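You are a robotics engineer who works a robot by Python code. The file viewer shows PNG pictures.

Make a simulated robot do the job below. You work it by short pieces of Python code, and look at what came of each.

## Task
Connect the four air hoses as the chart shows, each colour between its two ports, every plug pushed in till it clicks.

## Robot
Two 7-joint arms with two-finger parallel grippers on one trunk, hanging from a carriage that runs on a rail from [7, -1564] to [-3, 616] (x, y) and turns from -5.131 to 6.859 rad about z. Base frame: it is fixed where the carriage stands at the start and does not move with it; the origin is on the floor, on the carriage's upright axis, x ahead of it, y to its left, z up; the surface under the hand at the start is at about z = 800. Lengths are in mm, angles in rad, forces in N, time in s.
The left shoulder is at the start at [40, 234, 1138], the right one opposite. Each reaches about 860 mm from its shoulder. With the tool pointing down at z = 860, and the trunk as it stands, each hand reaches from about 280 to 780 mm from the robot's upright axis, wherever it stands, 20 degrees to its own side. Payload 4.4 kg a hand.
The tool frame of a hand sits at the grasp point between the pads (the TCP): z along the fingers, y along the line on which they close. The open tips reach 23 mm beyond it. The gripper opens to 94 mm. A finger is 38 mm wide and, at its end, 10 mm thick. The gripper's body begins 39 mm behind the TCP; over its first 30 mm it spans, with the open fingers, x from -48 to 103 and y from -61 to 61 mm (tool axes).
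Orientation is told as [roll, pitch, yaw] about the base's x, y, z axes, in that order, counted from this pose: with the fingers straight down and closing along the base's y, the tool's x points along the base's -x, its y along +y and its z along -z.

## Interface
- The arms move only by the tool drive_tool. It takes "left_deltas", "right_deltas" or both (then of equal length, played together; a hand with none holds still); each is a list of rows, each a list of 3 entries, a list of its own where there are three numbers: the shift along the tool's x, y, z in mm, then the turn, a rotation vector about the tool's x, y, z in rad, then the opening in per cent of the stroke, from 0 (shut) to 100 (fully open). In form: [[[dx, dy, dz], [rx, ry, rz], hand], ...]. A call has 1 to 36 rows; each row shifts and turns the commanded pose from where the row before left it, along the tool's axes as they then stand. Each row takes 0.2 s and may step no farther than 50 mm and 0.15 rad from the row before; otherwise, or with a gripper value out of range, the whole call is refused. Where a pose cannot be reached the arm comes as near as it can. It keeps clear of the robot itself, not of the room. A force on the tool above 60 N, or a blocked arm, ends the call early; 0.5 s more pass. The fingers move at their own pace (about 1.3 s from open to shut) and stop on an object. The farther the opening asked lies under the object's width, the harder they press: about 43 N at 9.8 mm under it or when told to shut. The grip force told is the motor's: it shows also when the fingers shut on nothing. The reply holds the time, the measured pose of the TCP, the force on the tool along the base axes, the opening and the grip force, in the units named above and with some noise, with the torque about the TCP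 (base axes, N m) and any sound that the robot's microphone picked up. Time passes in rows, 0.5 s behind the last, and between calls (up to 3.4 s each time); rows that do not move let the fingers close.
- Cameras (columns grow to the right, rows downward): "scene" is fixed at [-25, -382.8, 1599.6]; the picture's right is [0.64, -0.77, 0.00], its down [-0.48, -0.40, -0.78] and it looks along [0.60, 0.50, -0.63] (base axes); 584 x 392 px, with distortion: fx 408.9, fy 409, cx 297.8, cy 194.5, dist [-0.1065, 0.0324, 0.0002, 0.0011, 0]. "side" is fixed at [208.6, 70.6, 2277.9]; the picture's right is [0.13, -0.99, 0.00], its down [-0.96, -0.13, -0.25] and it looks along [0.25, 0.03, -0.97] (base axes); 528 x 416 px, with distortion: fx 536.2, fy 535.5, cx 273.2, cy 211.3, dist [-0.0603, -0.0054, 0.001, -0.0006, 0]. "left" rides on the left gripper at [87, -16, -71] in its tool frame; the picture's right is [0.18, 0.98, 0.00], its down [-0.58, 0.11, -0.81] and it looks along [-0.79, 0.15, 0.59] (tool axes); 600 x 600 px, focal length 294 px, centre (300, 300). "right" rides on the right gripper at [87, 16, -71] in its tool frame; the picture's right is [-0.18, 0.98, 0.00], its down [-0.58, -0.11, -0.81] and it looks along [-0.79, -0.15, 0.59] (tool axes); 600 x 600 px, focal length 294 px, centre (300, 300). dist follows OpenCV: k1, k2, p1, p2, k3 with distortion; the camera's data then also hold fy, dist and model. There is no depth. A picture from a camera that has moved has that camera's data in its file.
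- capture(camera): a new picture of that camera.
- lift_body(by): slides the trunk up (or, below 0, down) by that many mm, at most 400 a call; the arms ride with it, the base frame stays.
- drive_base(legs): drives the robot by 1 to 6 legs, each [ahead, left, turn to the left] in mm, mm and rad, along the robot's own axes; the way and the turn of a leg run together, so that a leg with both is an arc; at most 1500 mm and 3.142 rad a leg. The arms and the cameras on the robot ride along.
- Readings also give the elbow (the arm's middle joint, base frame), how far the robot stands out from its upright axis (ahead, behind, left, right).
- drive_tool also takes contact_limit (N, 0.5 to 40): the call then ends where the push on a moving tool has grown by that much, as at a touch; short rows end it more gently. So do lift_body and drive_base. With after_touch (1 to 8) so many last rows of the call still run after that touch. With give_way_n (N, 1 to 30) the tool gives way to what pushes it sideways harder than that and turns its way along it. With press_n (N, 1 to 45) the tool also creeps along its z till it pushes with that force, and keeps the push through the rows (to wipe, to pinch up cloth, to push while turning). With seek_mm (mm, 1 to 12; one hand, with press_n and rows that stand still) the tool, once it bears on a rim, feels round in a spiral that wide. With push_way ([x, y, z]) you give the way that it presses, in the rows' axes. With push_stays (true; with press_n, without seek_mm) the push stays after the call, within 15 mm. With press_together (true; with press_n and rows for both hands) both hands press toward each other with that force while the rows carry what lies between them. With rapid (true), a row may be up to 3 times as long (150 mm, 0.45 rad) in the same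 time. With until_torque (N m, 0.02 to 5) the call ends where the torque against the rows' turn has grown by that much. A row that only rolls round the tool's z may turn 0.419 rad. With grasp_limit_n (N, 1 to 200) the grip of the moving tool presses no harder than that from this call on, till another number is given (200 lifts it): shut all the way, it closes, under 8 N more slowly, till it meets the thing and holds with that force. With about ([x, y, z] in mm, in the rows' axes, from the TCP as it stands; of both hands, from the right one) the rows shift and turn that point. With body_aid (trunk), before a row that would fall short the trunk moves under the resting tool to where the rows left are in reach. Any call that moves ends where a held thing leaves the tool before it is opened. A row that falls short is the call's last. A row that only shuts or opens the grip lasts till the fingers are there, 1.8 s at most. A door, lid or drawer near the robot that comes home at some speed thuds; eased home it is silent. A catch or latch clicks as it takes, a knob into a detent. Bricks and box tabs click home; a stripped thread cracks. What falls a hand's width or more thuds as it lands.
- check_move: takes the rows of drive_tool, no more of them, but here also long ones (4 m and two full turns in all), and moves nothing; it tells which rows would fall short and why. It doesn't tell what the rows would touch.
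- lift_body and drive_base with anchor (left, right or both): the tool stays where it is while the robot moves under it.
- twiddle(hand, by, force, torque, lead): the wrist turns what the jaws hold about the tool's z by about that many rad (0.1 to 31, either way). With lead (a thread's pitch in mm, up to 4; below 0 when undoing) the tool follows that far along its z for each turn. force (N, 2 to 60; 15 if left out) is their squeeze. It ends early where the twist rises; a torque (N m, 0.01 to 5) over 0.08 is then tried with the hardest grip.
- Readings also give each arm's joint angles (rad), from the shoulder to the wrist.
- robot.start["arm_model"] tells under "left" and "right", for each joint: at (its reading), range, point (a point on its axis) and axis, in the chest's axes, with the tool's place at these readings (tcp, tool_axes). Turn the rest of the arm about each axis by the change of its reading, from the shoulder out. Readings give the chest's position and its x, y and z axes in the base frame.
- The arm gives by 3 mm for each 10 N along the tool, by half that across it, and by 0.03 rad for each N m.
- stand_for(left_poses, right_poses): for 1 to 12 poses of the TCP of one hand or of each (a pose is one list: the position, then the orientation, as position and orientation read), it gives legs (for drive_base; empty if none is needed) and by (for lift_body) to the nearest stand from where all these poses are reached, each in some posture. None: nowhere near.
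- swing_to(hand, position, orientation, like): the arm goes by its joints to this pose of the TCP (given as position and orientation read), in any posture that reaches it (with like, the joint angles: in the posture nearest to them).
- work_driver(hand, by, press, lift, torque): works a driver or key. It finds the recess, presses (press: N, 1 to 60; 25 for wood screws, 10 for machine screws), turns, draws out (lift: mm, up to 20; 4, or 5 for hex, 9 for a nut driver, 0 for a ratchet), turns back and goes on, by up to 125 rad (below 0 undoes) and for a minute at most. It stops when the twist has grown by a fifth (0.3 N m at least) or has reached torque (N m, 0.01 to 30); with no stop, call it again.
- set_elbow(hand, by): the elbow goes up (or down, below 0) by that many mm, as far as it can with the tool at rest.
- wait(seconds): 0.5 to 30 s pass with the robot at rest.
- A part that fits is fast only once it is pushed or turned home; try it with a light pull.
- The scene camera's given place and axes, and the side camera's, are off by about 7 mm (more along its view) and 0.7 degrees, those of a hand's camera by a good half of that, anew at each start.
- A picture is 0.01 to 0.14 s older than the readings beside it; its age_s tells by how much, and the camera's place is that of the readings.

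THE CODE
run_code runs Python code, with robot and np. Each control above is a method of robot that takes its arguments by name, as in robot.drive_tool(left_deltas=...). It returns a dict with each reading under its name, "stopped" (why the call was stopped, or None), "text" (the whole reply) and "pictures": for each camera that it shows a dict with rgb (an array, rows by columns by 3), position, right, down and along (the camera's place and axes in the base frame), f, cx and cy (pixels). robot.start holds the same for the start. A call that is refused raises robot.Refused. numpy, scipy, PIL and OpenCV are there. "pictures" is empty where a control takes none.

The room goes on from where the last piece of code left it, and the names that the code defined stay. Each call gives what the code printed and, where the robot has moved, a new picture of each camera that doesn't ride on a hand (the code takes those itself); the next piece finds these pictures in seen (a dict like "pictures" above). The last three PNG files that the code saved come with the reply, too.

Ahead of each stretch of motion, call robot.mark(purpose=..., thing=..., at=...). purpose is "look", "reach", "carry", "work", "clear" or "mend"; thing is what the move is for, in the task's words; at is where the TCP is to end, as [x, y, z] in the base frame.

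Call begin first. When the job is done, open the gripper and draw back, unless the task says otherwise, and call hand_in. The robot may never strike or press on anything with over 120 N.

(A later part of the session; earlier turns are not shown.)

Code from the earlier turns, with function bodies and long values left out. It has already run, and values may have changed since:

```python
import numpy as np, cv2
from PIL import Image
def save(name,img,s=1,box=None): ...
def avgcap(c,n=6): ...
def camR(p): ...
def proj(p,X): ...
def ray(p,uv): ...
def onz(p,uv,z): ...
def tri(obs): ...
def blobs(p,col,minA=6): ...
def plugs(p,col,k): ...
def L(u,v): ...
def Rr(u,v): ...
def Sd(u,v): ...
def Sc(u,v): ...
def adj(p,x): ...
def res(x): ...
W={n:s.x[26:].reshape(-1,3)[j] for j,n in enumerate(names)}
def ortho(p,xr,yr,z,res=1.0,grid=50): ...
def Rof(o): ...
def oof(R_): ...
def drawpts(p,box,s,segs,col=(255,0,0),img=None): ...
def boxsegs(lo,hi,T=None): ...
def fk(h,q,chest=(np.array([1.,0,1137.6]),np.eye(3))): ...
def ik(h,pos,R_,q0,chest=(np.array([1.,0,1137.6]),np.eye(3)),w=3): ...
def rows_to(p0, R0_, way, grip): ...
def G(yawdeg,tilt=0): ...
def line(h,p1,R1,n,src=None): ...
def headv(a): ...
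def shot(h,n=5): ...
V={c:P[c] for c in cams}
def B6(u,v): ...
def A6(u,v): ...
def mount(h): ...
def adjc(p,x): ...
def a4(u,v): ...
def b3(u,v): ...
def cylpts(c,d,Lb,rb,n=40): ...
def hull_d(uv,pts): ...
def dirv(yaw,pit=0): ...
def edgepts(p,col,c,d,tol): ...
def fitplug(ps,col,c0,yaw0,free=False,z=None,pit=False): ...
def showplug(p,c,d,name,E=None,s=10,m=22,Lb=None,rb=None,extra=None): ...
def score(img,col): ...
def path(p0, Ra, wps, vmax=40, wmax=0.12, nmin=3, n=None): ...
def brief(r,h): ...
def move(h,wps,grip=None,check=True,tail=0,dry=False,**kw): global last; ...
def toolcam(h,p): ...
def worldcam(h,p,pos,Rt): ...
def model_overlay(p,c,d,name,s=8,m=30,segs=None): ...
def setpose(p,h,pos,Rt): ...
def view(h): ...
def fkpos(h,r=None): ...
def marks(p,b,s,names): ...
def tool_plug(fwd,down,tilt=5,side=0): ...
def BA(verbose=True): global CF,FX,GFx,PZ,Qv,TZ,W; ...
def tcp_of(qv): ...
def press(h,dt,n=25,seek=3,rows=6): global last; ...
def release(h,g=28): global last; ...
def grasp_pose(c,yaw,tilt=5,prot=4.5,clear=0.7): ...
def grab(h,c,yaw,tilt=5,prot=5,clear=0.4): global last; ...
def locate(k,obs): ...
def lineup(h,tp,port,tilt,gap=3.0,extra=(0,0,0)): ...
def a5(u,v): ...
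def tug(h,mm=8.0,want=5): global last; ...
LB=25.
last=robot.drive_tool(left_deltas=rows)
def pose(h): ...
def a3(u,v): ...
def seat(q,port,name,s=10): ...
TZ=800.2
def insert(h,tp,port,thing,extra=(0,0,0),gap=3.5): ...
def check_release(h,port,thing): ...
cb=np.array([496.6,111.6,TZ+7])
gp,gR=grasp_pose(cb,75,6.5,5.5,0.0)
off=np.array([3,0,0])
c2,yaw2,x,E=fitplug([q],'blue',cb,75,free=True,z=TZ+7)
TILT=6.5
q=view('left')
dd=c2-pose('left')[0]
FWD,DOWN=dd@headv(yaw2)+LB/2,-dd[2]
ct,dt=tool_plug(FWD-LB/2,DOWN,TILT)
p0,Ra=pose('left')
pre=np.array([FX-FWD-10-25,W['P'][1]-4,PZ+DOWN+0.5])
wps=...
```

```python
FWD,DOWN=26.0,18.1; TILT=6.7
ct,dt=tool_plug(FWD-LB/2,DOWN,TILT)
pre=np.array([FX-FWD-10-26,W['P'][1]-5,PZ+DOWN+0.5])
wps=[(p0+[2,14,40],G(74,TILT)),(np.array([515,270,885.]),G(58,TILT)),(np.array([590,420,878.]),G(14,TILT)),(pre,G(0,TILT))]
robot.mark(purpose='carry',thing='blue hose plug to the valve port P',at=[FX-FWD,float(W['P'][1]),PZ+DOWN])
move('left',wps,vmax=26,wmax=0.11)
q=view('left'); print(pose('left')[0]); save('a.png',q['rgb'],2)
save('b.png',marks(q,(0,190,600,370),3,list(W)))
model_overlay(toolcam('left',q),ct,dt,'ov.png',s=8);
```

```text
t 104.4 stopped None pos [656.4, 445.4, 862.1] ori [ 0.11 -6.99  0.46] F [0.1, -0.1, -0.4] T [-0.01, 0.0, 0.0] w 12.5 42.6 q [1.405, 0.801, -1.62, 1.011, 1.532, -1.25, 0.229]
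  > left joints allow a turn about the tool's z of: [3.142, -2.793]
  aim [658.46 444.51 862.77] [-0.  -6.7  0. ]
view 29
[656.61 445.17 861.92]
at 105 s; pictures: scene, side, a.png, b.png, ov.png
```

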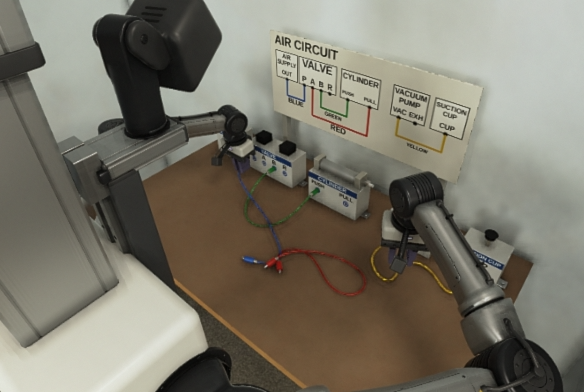

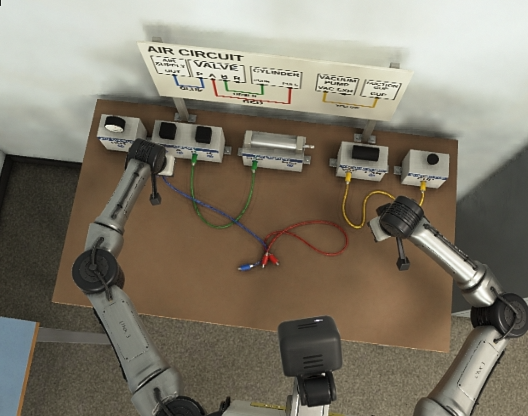

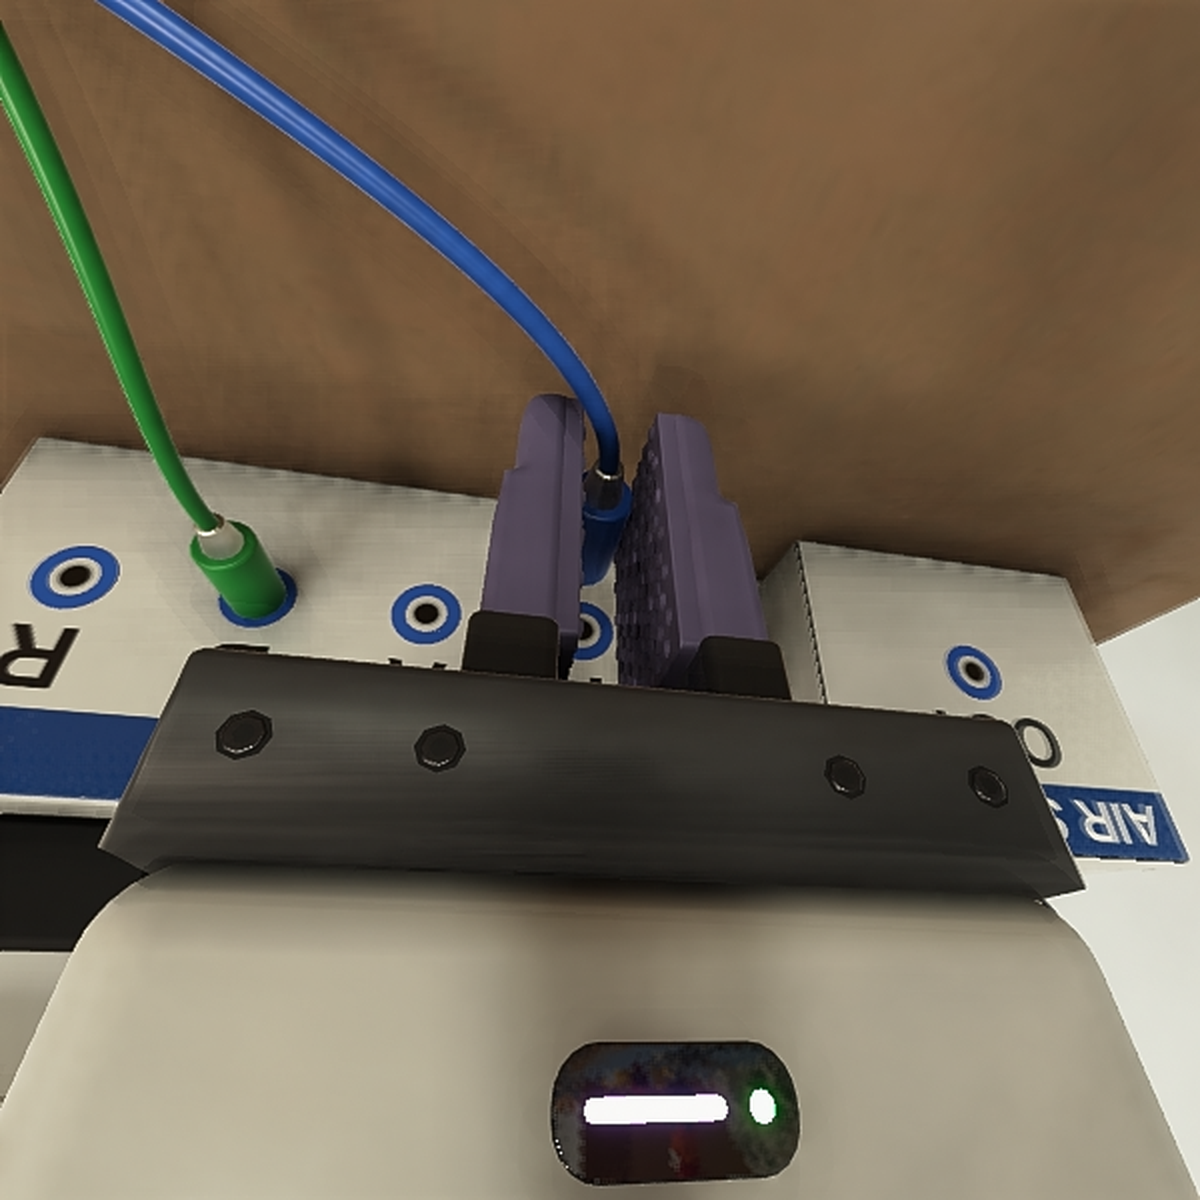

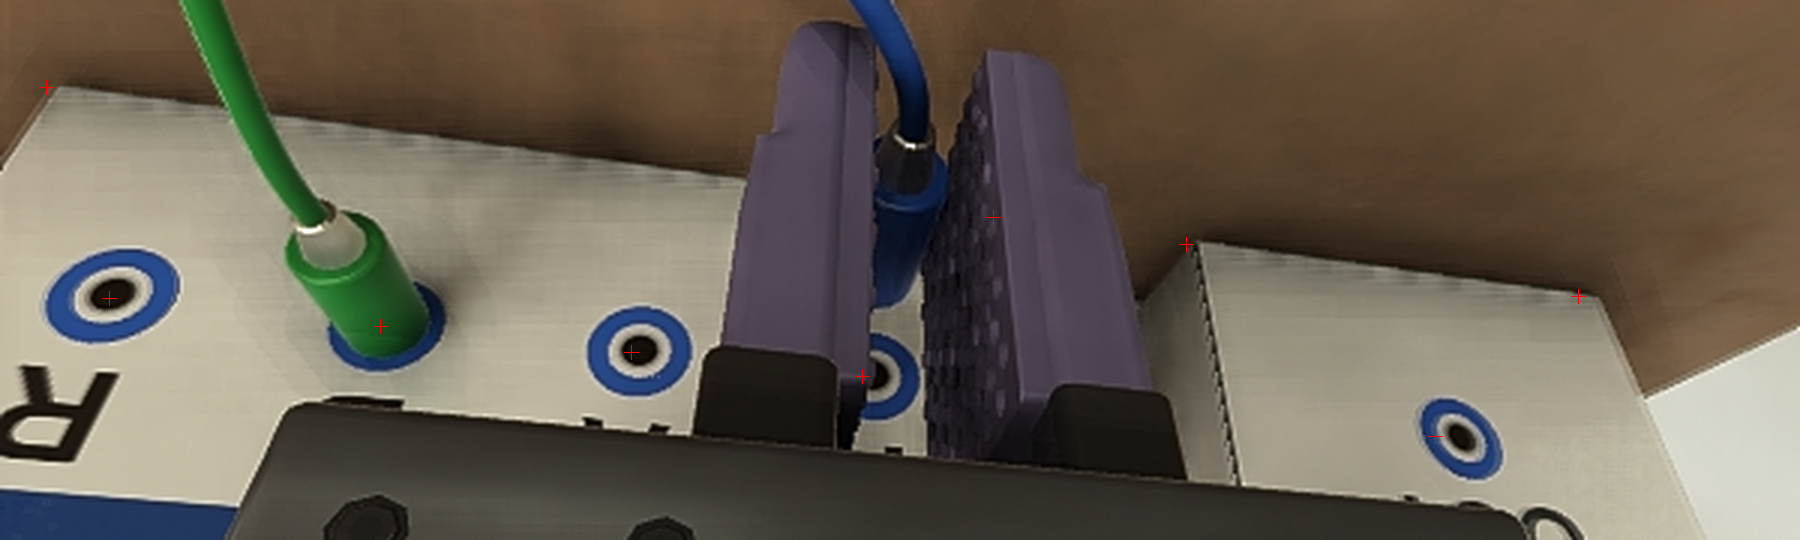

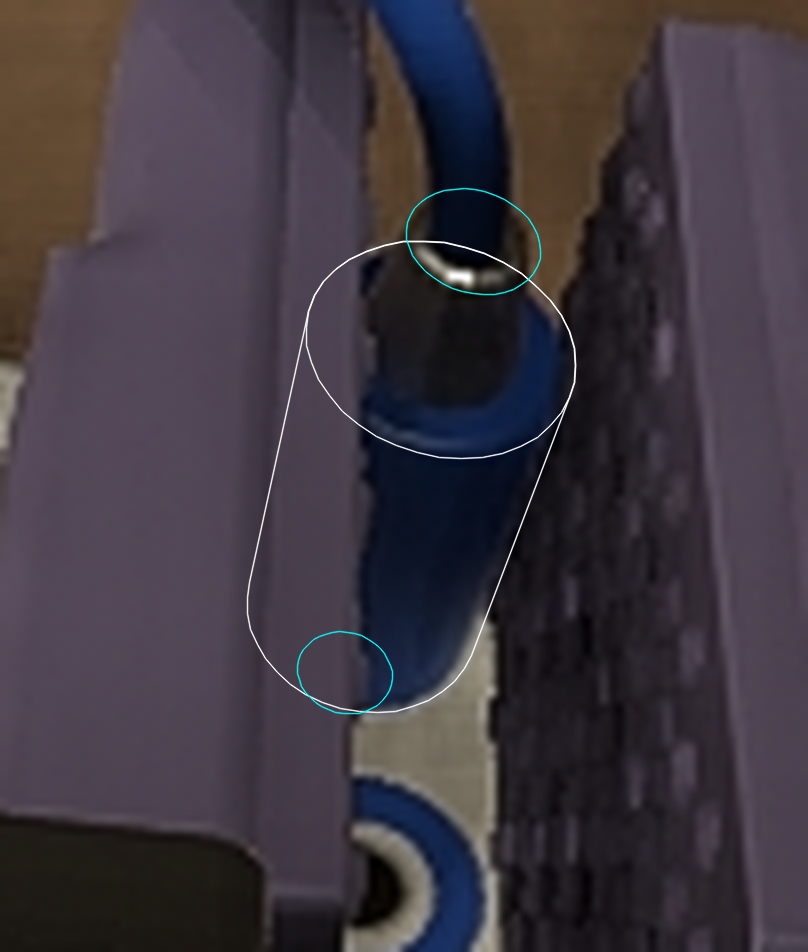

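```python
tp=locate('v29',dict(R=a3(111,294),A=a3(640,350),P=a3(874,376),OUT=a3(1462,437),valveBR=a3(57,85),supBR=a3(1197,240),supBL=a3(1599,296)))
scn=adjc(avgcap('scene',8),CF['scene']); sd=adjc(avgcap('side',8),CF['side'])
save('a.png',ortho(sd,(380,600),(-130,240),806,0.22))
save('b.png',scn['rgb'],11,(230,225,380,305))
```

```text
res px [ 2.12  0.32  0.05  0.2  -0.34 -0.3  -2.33 -0.01 -0.63 -0.38  1.29  0.54  0.11 -0.21] tcp by picture [658.89 443.89 861.48] [-0.16 -6.92  0.07] vs reading [ 2.28 -1.29 -0.43]
at 105 s; pictures: a.png, b.png
```

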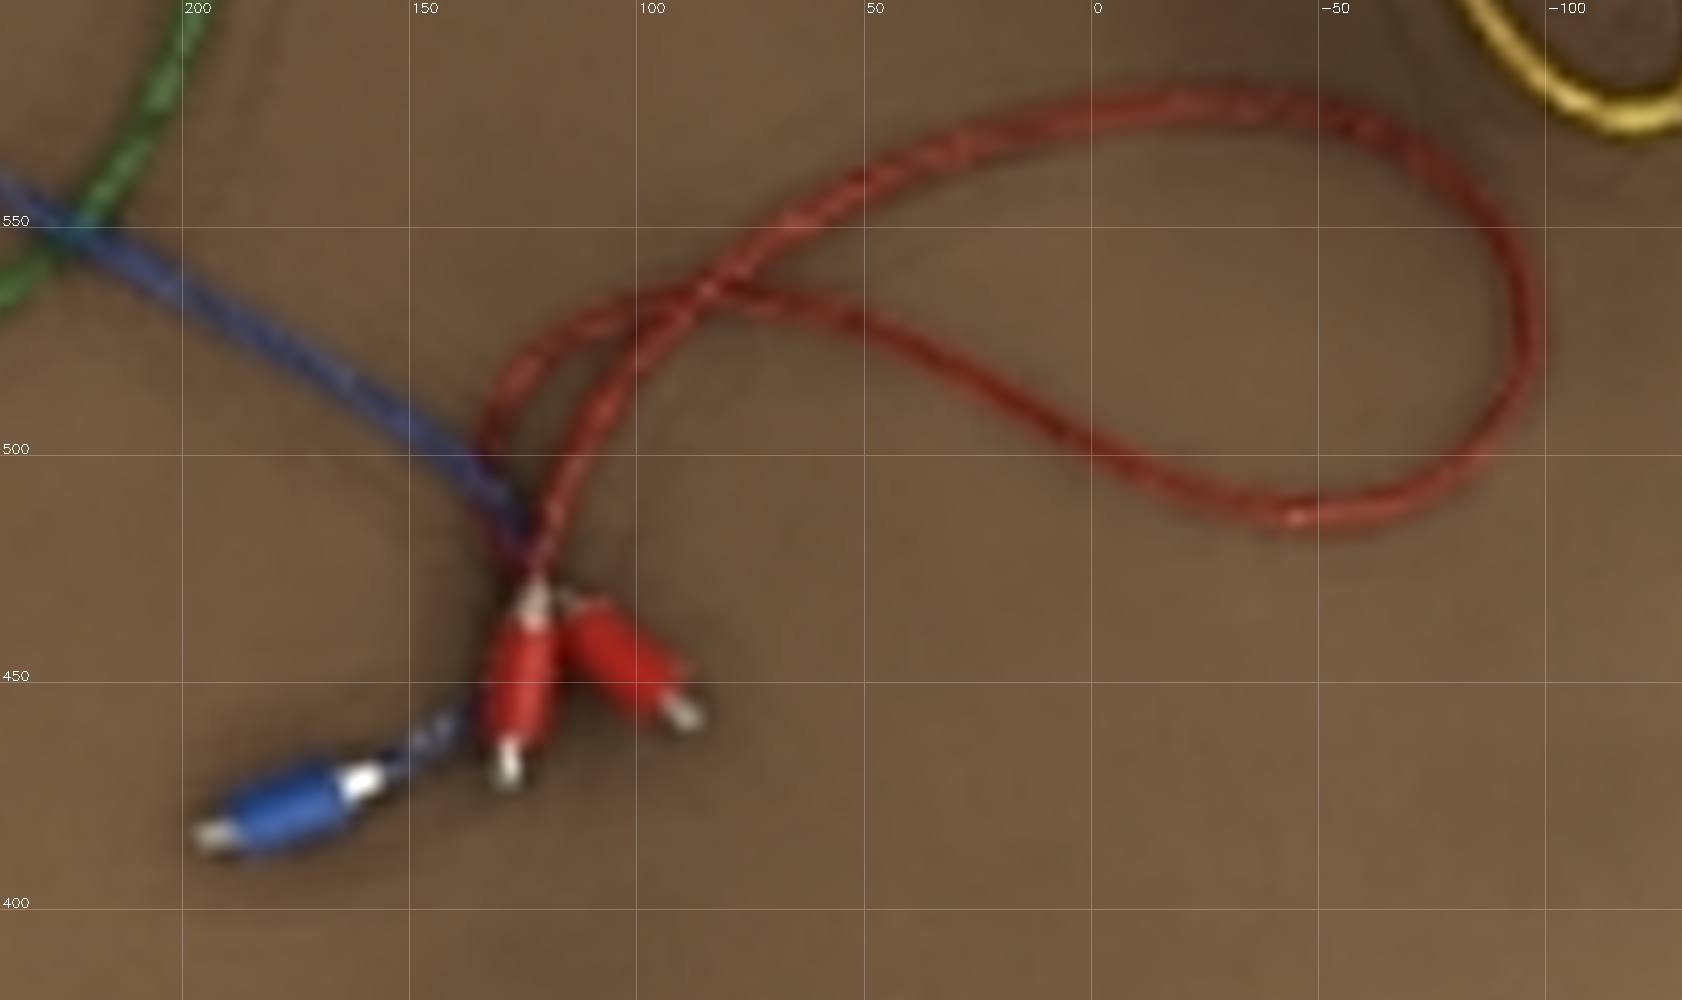

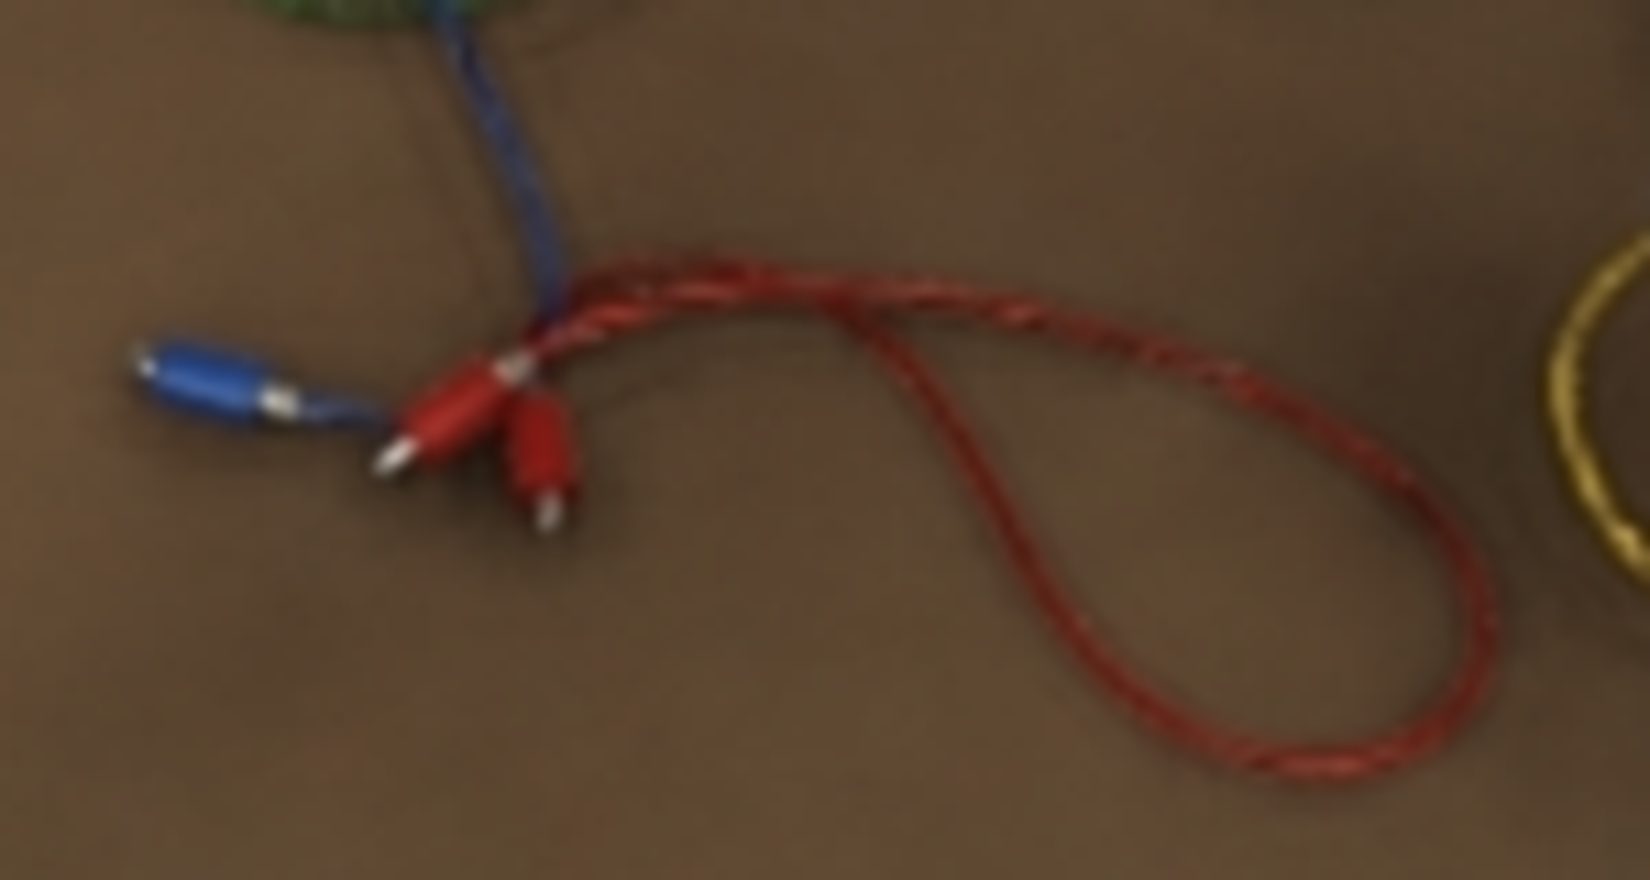

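```python
q=insert('left',tp,'P','blue plug',extra=(0,0.3,0))
```

```text
shift [22.07  5.92  0.68]
t 106.1 stopped None pos [677.6, 449.4, 863.0] ori [-0.29 -6.53 -0.29] F [-0.2, 0.3, 0.5] T [-0.01, -0.03, 0.01] w 12.5 43.0 q [1.401, 0.717, -1.595, 0.831, 1.559, -1.269, 0.113]
  > left joints allow a turn about the tool's z of: [2.967, -2.793]
  aim [678.68 451.1  862.6 ] [ 0.  -6.7  0. ]
  target [680.96 449.51 862.16] fk [678.49 450.13 863.57]
err [-0.63 -1.03  0.69]
t 110.5 stopped stopped in row 6 (left hand): it sank and bears again, or is held from two sides; the commanded pose is now the measured one pos [688.5, 451.3, 864.0] ori [ 0.   -6.42 -0.06] F [-13.3, 1.1, 0.8] T [-0.08, -0.41, 0.07] w 12.5 43.4 q [1.398, 0.649, -1.574, 0.698, 1.56, -1.283, 0.049]
  > left joints allow a turn about the tool's z of: [2.967, -2.967]
  > the left tool went since the first touch: [7.1, -0.1, 0.1]
  > heard: snap
  > stopped in row 6 (left hand): it sank and bears again, or is held from two sides; the commanded pose is now the measured one
view 30
[688.72 450.89 863.58]
at 111 s; pictures: scene, side, c.png
```

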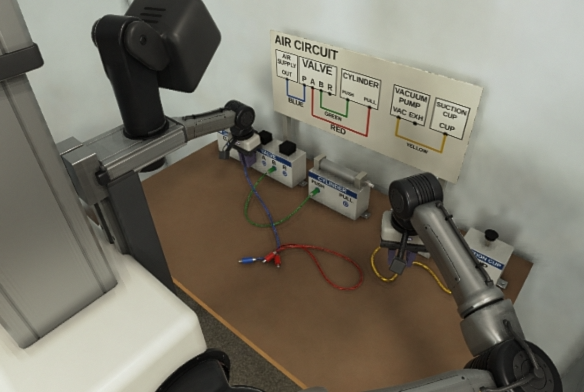

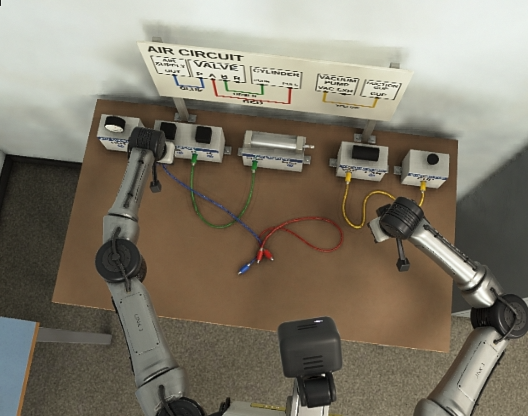

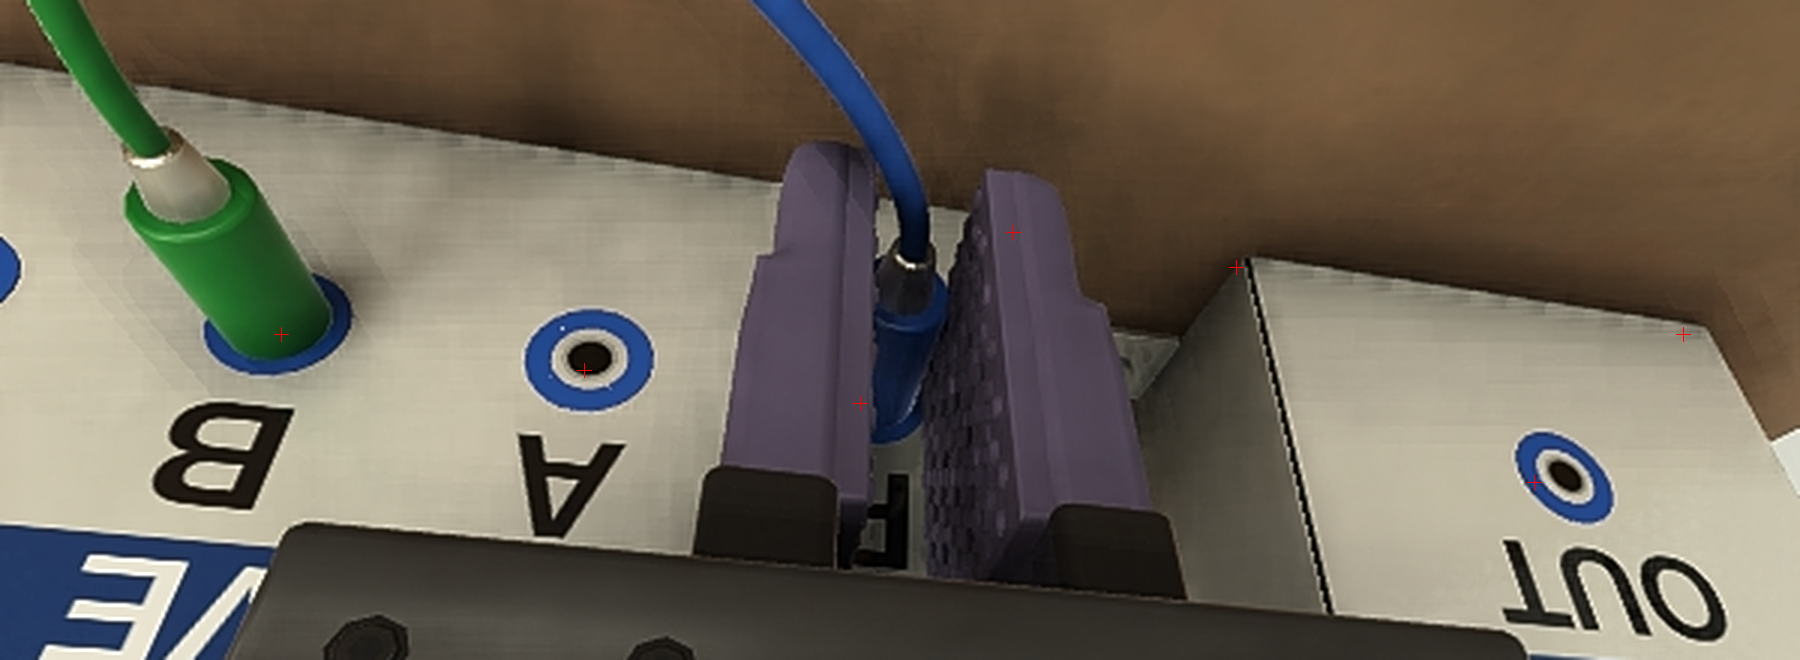

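```python
def tug(h,mm=8.0,want=5):
    global last
    p0,Ra=pose(h); n=6; F=last[h+'_wrist_force'][0]; mm=float(np.clip((max(0,-F)+6)/2.2,5,10))
    rows=rows_to(p0,Ra,[(p0+np.array([-mm*(k+1)/n,0,0]),Ra) for k in range(n)],0)
    last=robot.drive_tool(**{h+'_deltas':rows},contact_limit=float(min(25,max(0,-F)+want+1))); brief(last,h); print('  went',pose(h)[0]-p0)
    return pose(h)[0]-p0,last[h+'_wrist_force'][0]
print(check_release('left','P','blue plug'))
scn=adjc(avgcap('scene',8),CF['scene']); sd=adjc(avgcap('side',8),CF['side'])
save('a.png',ortho(sd,(380,600),(-130,240),806,0.22))
save('b.png',scn['rgb'],18,(230,230,320,280))
```

```text
t 112.2 stopped None pos [688.6, 450.7, 863.7] ori [ 0.11 -6.53 -0.06] F [9.0, 1.4, -8.1] T [0.02, 0.11, 0.08] w 12.5 43.2 q [1.395, 0.675, -1.574, 0.752, 1.552, -1.281, 0.077]
  > left joints allow a turn about the tool's z of: [2.967, -2.793]
  went [-0.56 -0.42  0.25]
t 113.8 stopped None pos [688.5, 450.4, 863.7] ori [ 0.   -6.53 -0.17] F [0.4, -0.6, 0.0] T [0.04, 0.03, -0.03] w 26.3 0.0 q [1.395, 0.674, -1.573, 0.747, 1.552, -1.279, 0.073]
  > left joints allow a turn about the tool's z of: [2.967, -2.793]
view 31
True
at 114 s; pictures: scene, side, ov.png, a.png, b.png
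```

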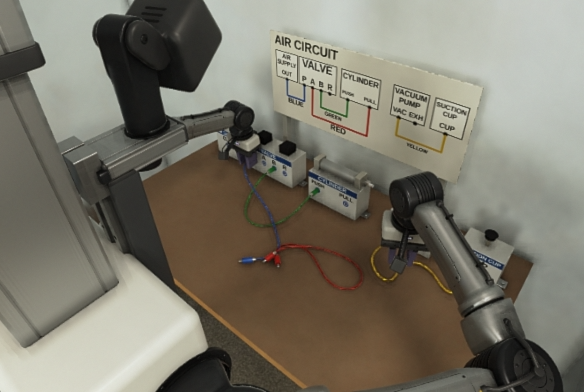

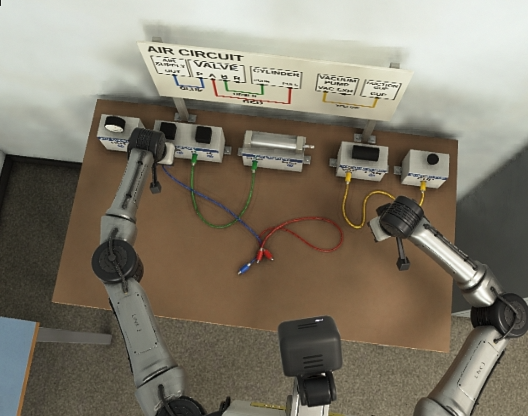

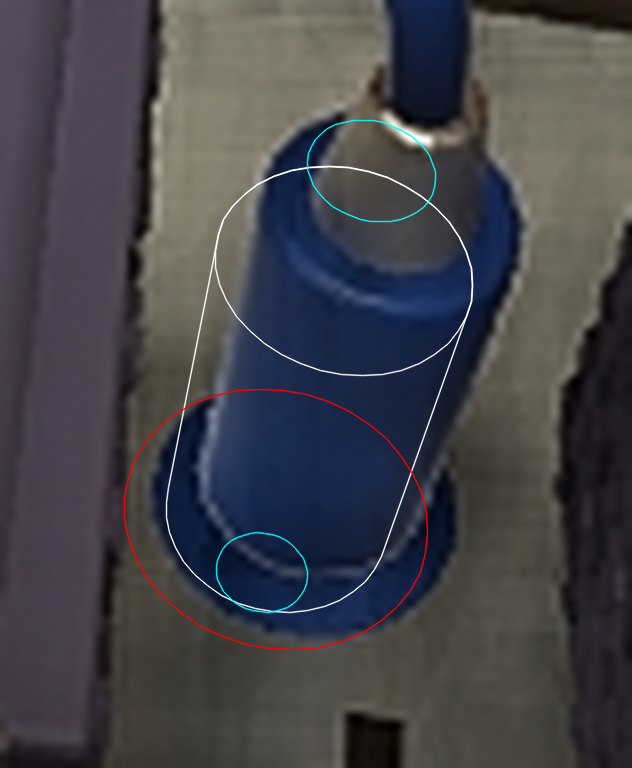

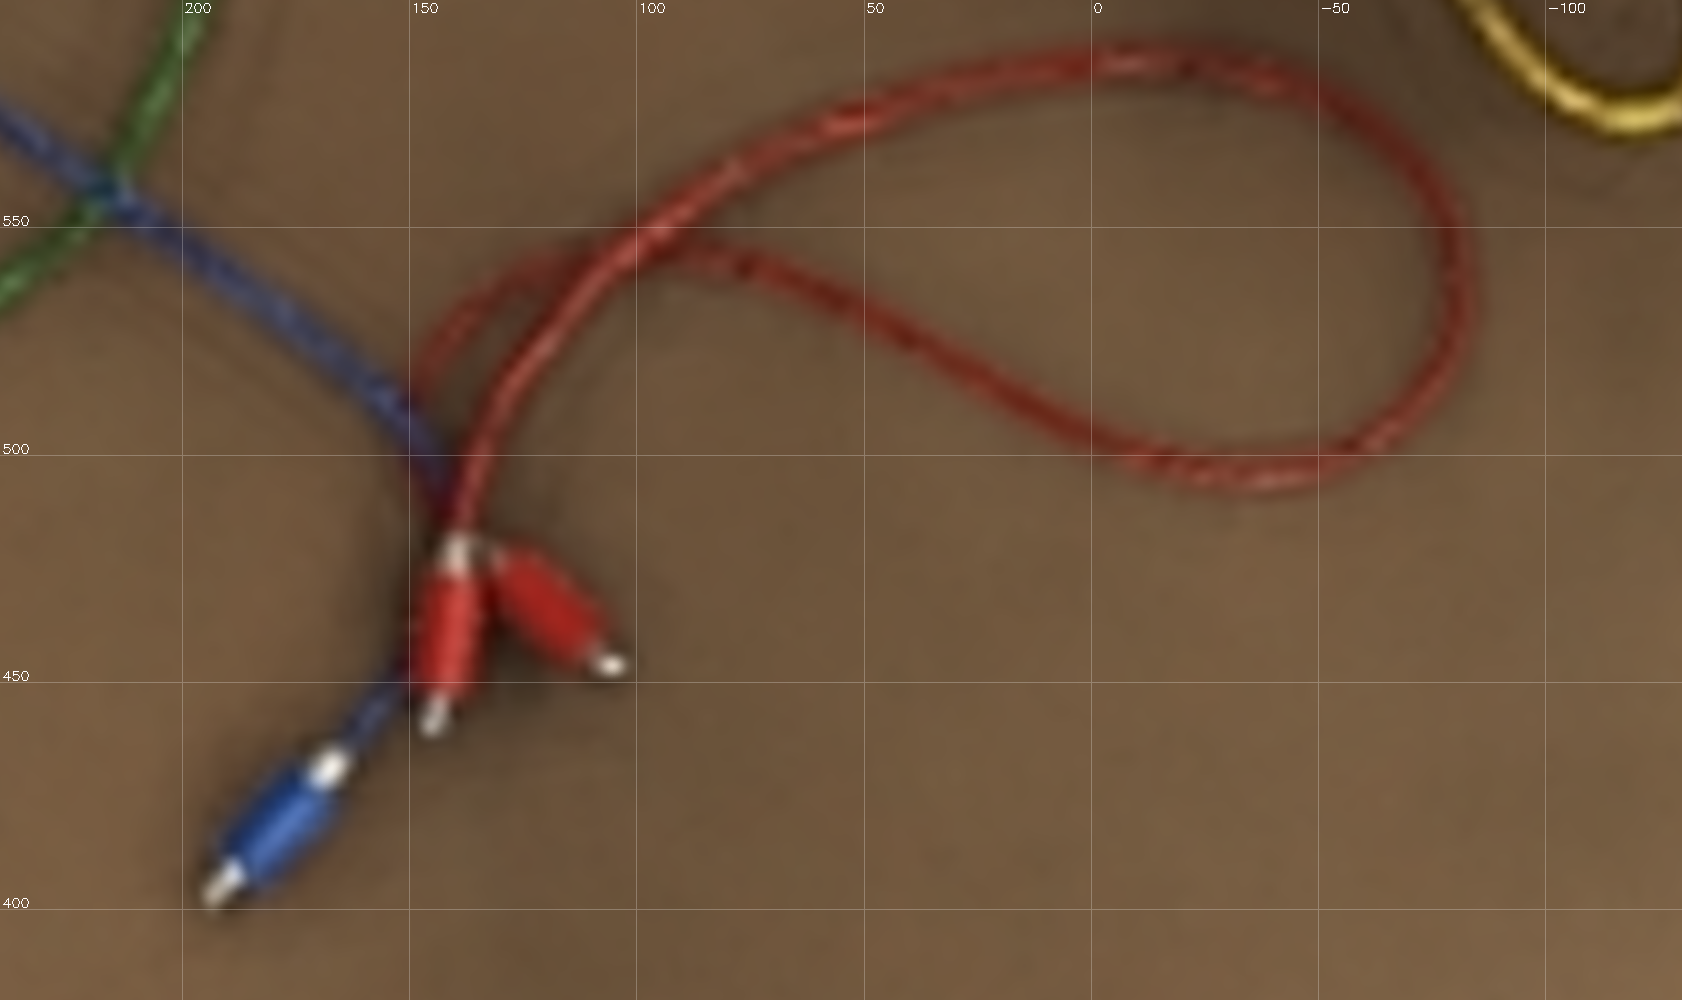

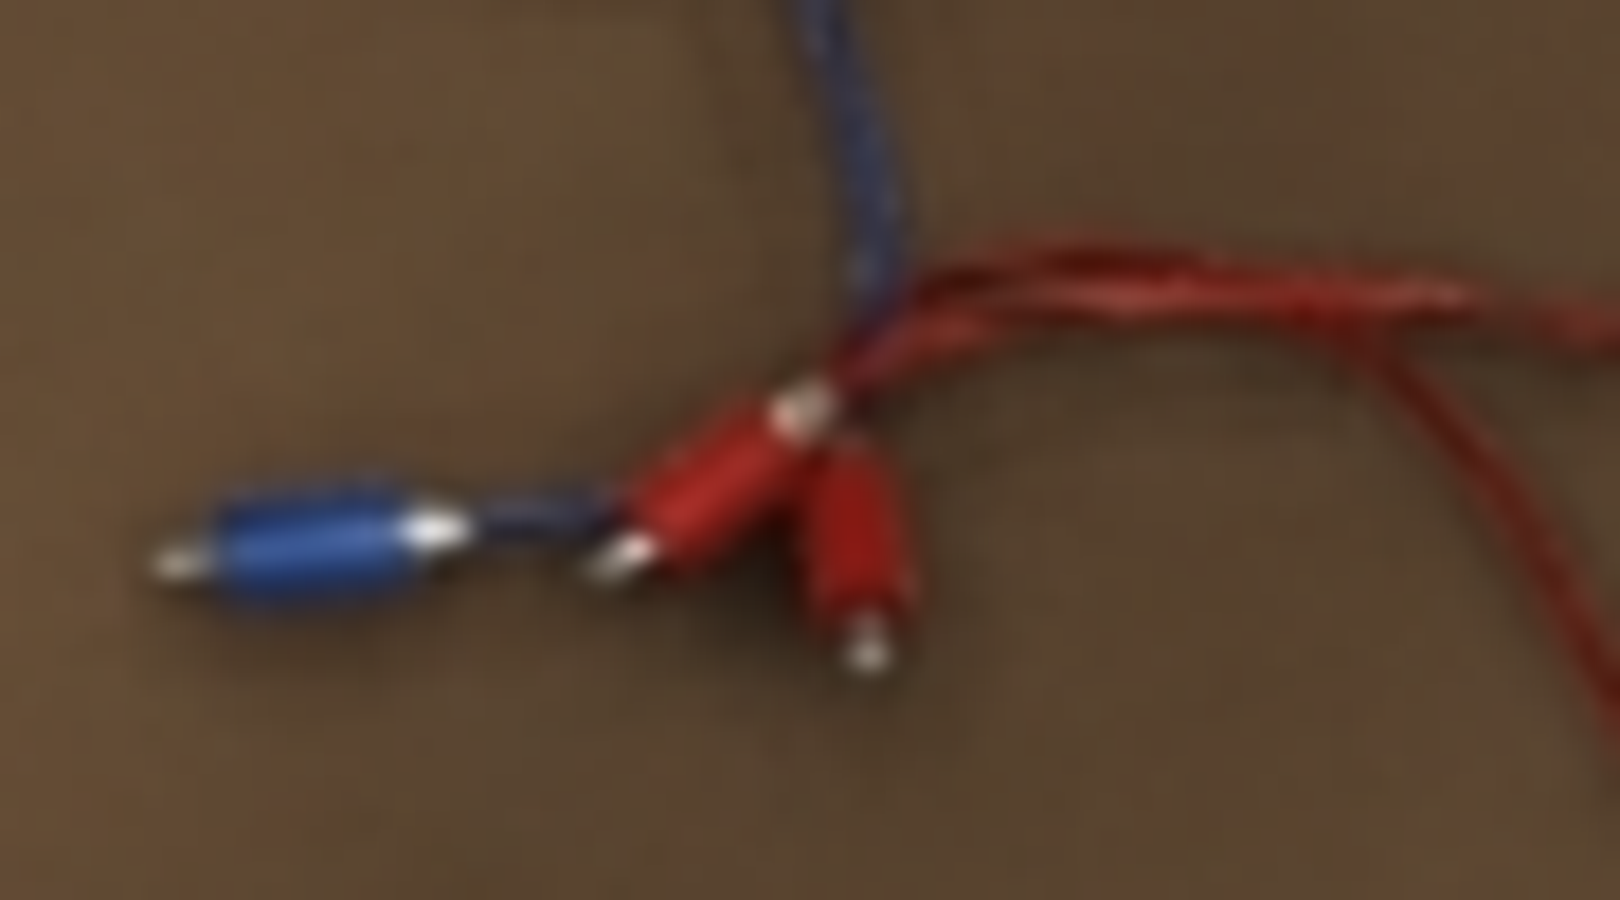

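```python
for k,nm in (('v31','a.png'),('v26','b.png')):
    save(nm,marks(Qv[k],(0,150,600,370),3,[]))
save('c.png',np.concatenate([np.array(Image.fromarray(V[k]['rgb'][220:310,260:330]).resize((560,720),Image.LANCZOS)) for k in ('v21','v26','v31')],1))
```

```text
at 114 s; pictures: a.png, b.png, c.png
```

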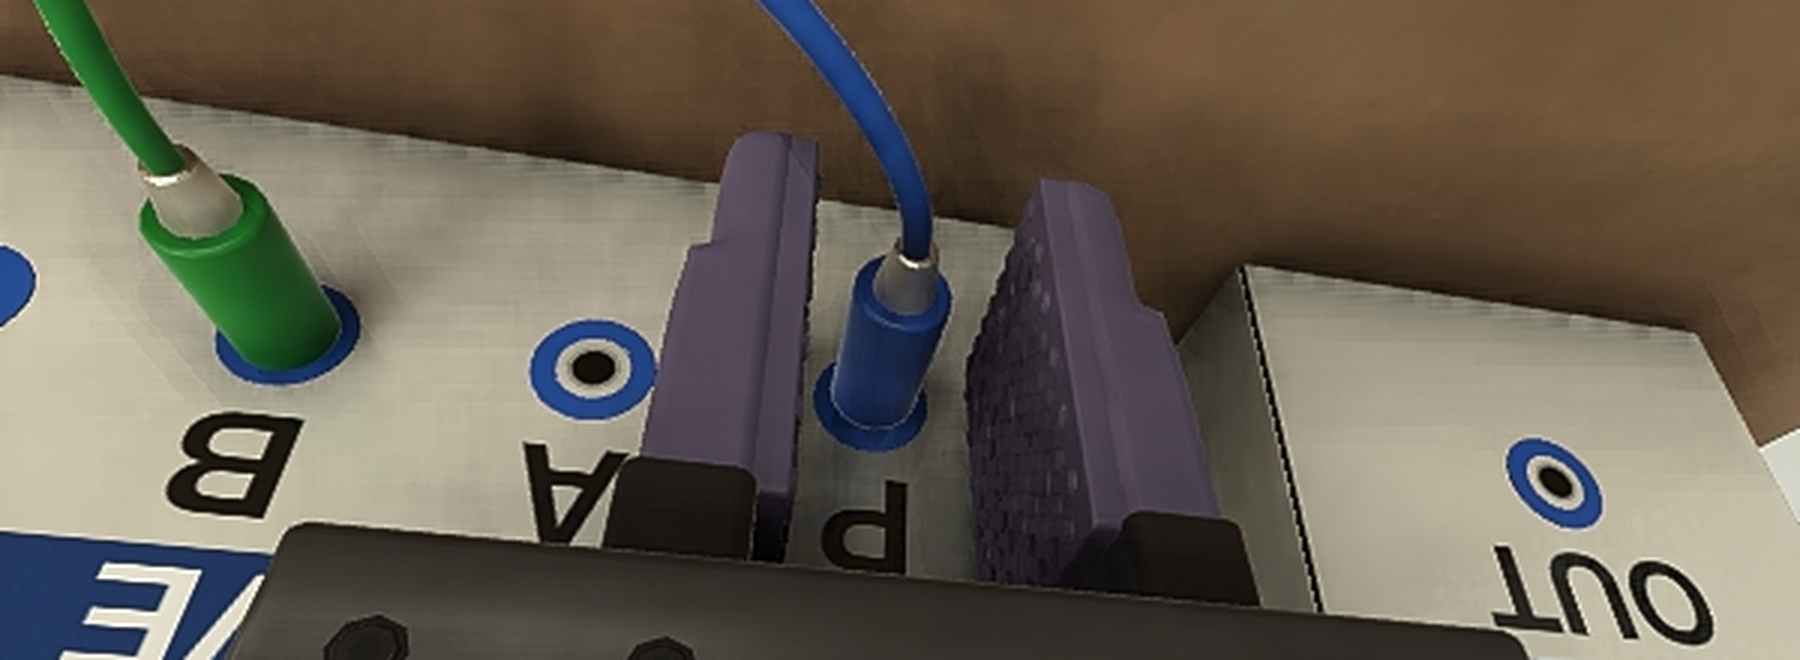

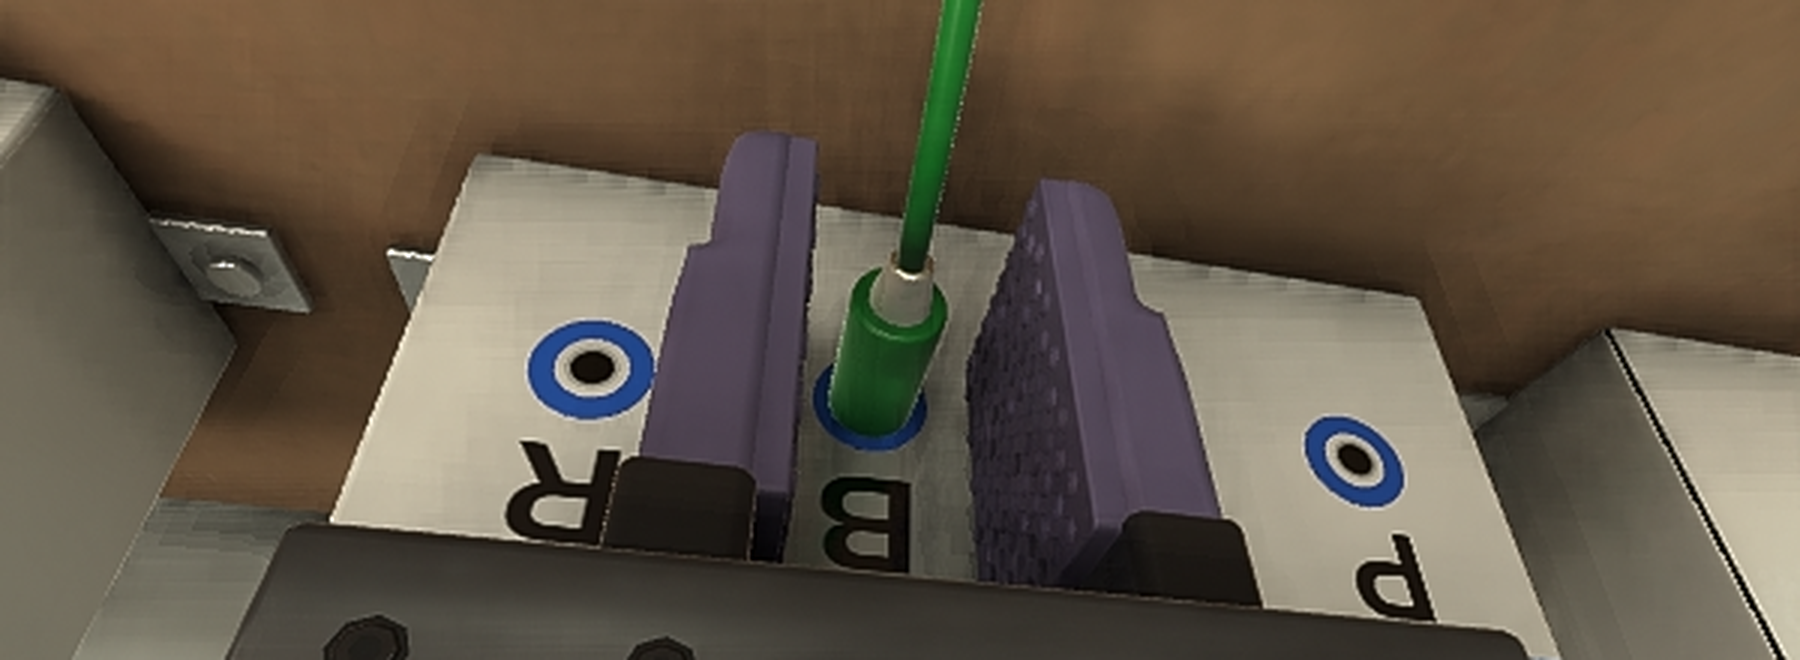

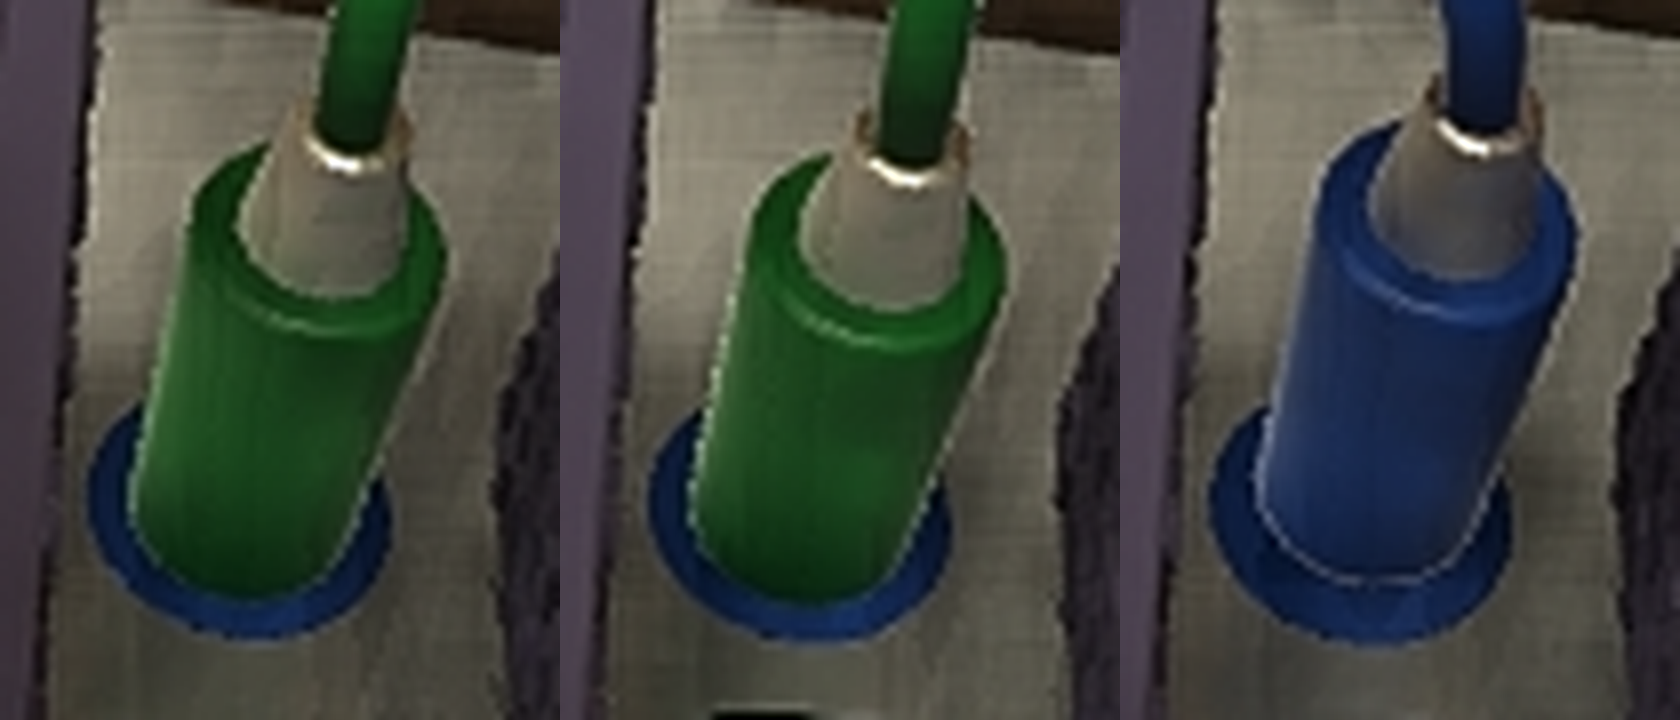

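```python
def strip(ks,name,b=(260,220,330,310),s=6):
    save(name,np.concatenate([np.array(Image.fromarray(V[k]['rgb'][b[1]:b[3],b[0]:b[2]]).resize(((b[2]-b[0])*s,(b[3]-b[1])*s),Image.LANCZOS)) for k in ks],1))
strip(('v25','v26','v30','v31'),'a.png',(270,225,325,310),8)
strip(('v6','v8','v13','v14'),'b.png',(270,230,325,315),8)
def shiftpx(k1,k2,b):
    a=cv2.cvtColor(V[k1]['rgb'][b[1]:b[3],b[0]:b[2]],cv2.COLOR_RGB2GRAY).astype(np.float32); c=cv2.cvtColor(V[k2]['rgb'][b[1]:b[3],b[0]:b[2]],cv2.COLOR_RGB2GRAY).astype(np.float32)
    M=np.eye(2,3,dtype=np.float32); cc,M=cv2.findTransformECC(a,c,M,cv2.MOTION_TRANSLATION); return M[:,2]
print('PUSH',shiftpx('v20','v21',(490,285,545,335)),'B',shiftpx('v25','v26',(425,280,480,330)),'P',shiftpx('v30','v31',(490,285,550,335)),'VAC',shiftpx('v13','v14',(155,280,210,330)))
```

```text
PUSH [0.39 0.15] B [-0.15 -0.23] P [-3.36  1.96] VAC [0.34 0.31]
at 114 s; pictures: a.png, b.png
```

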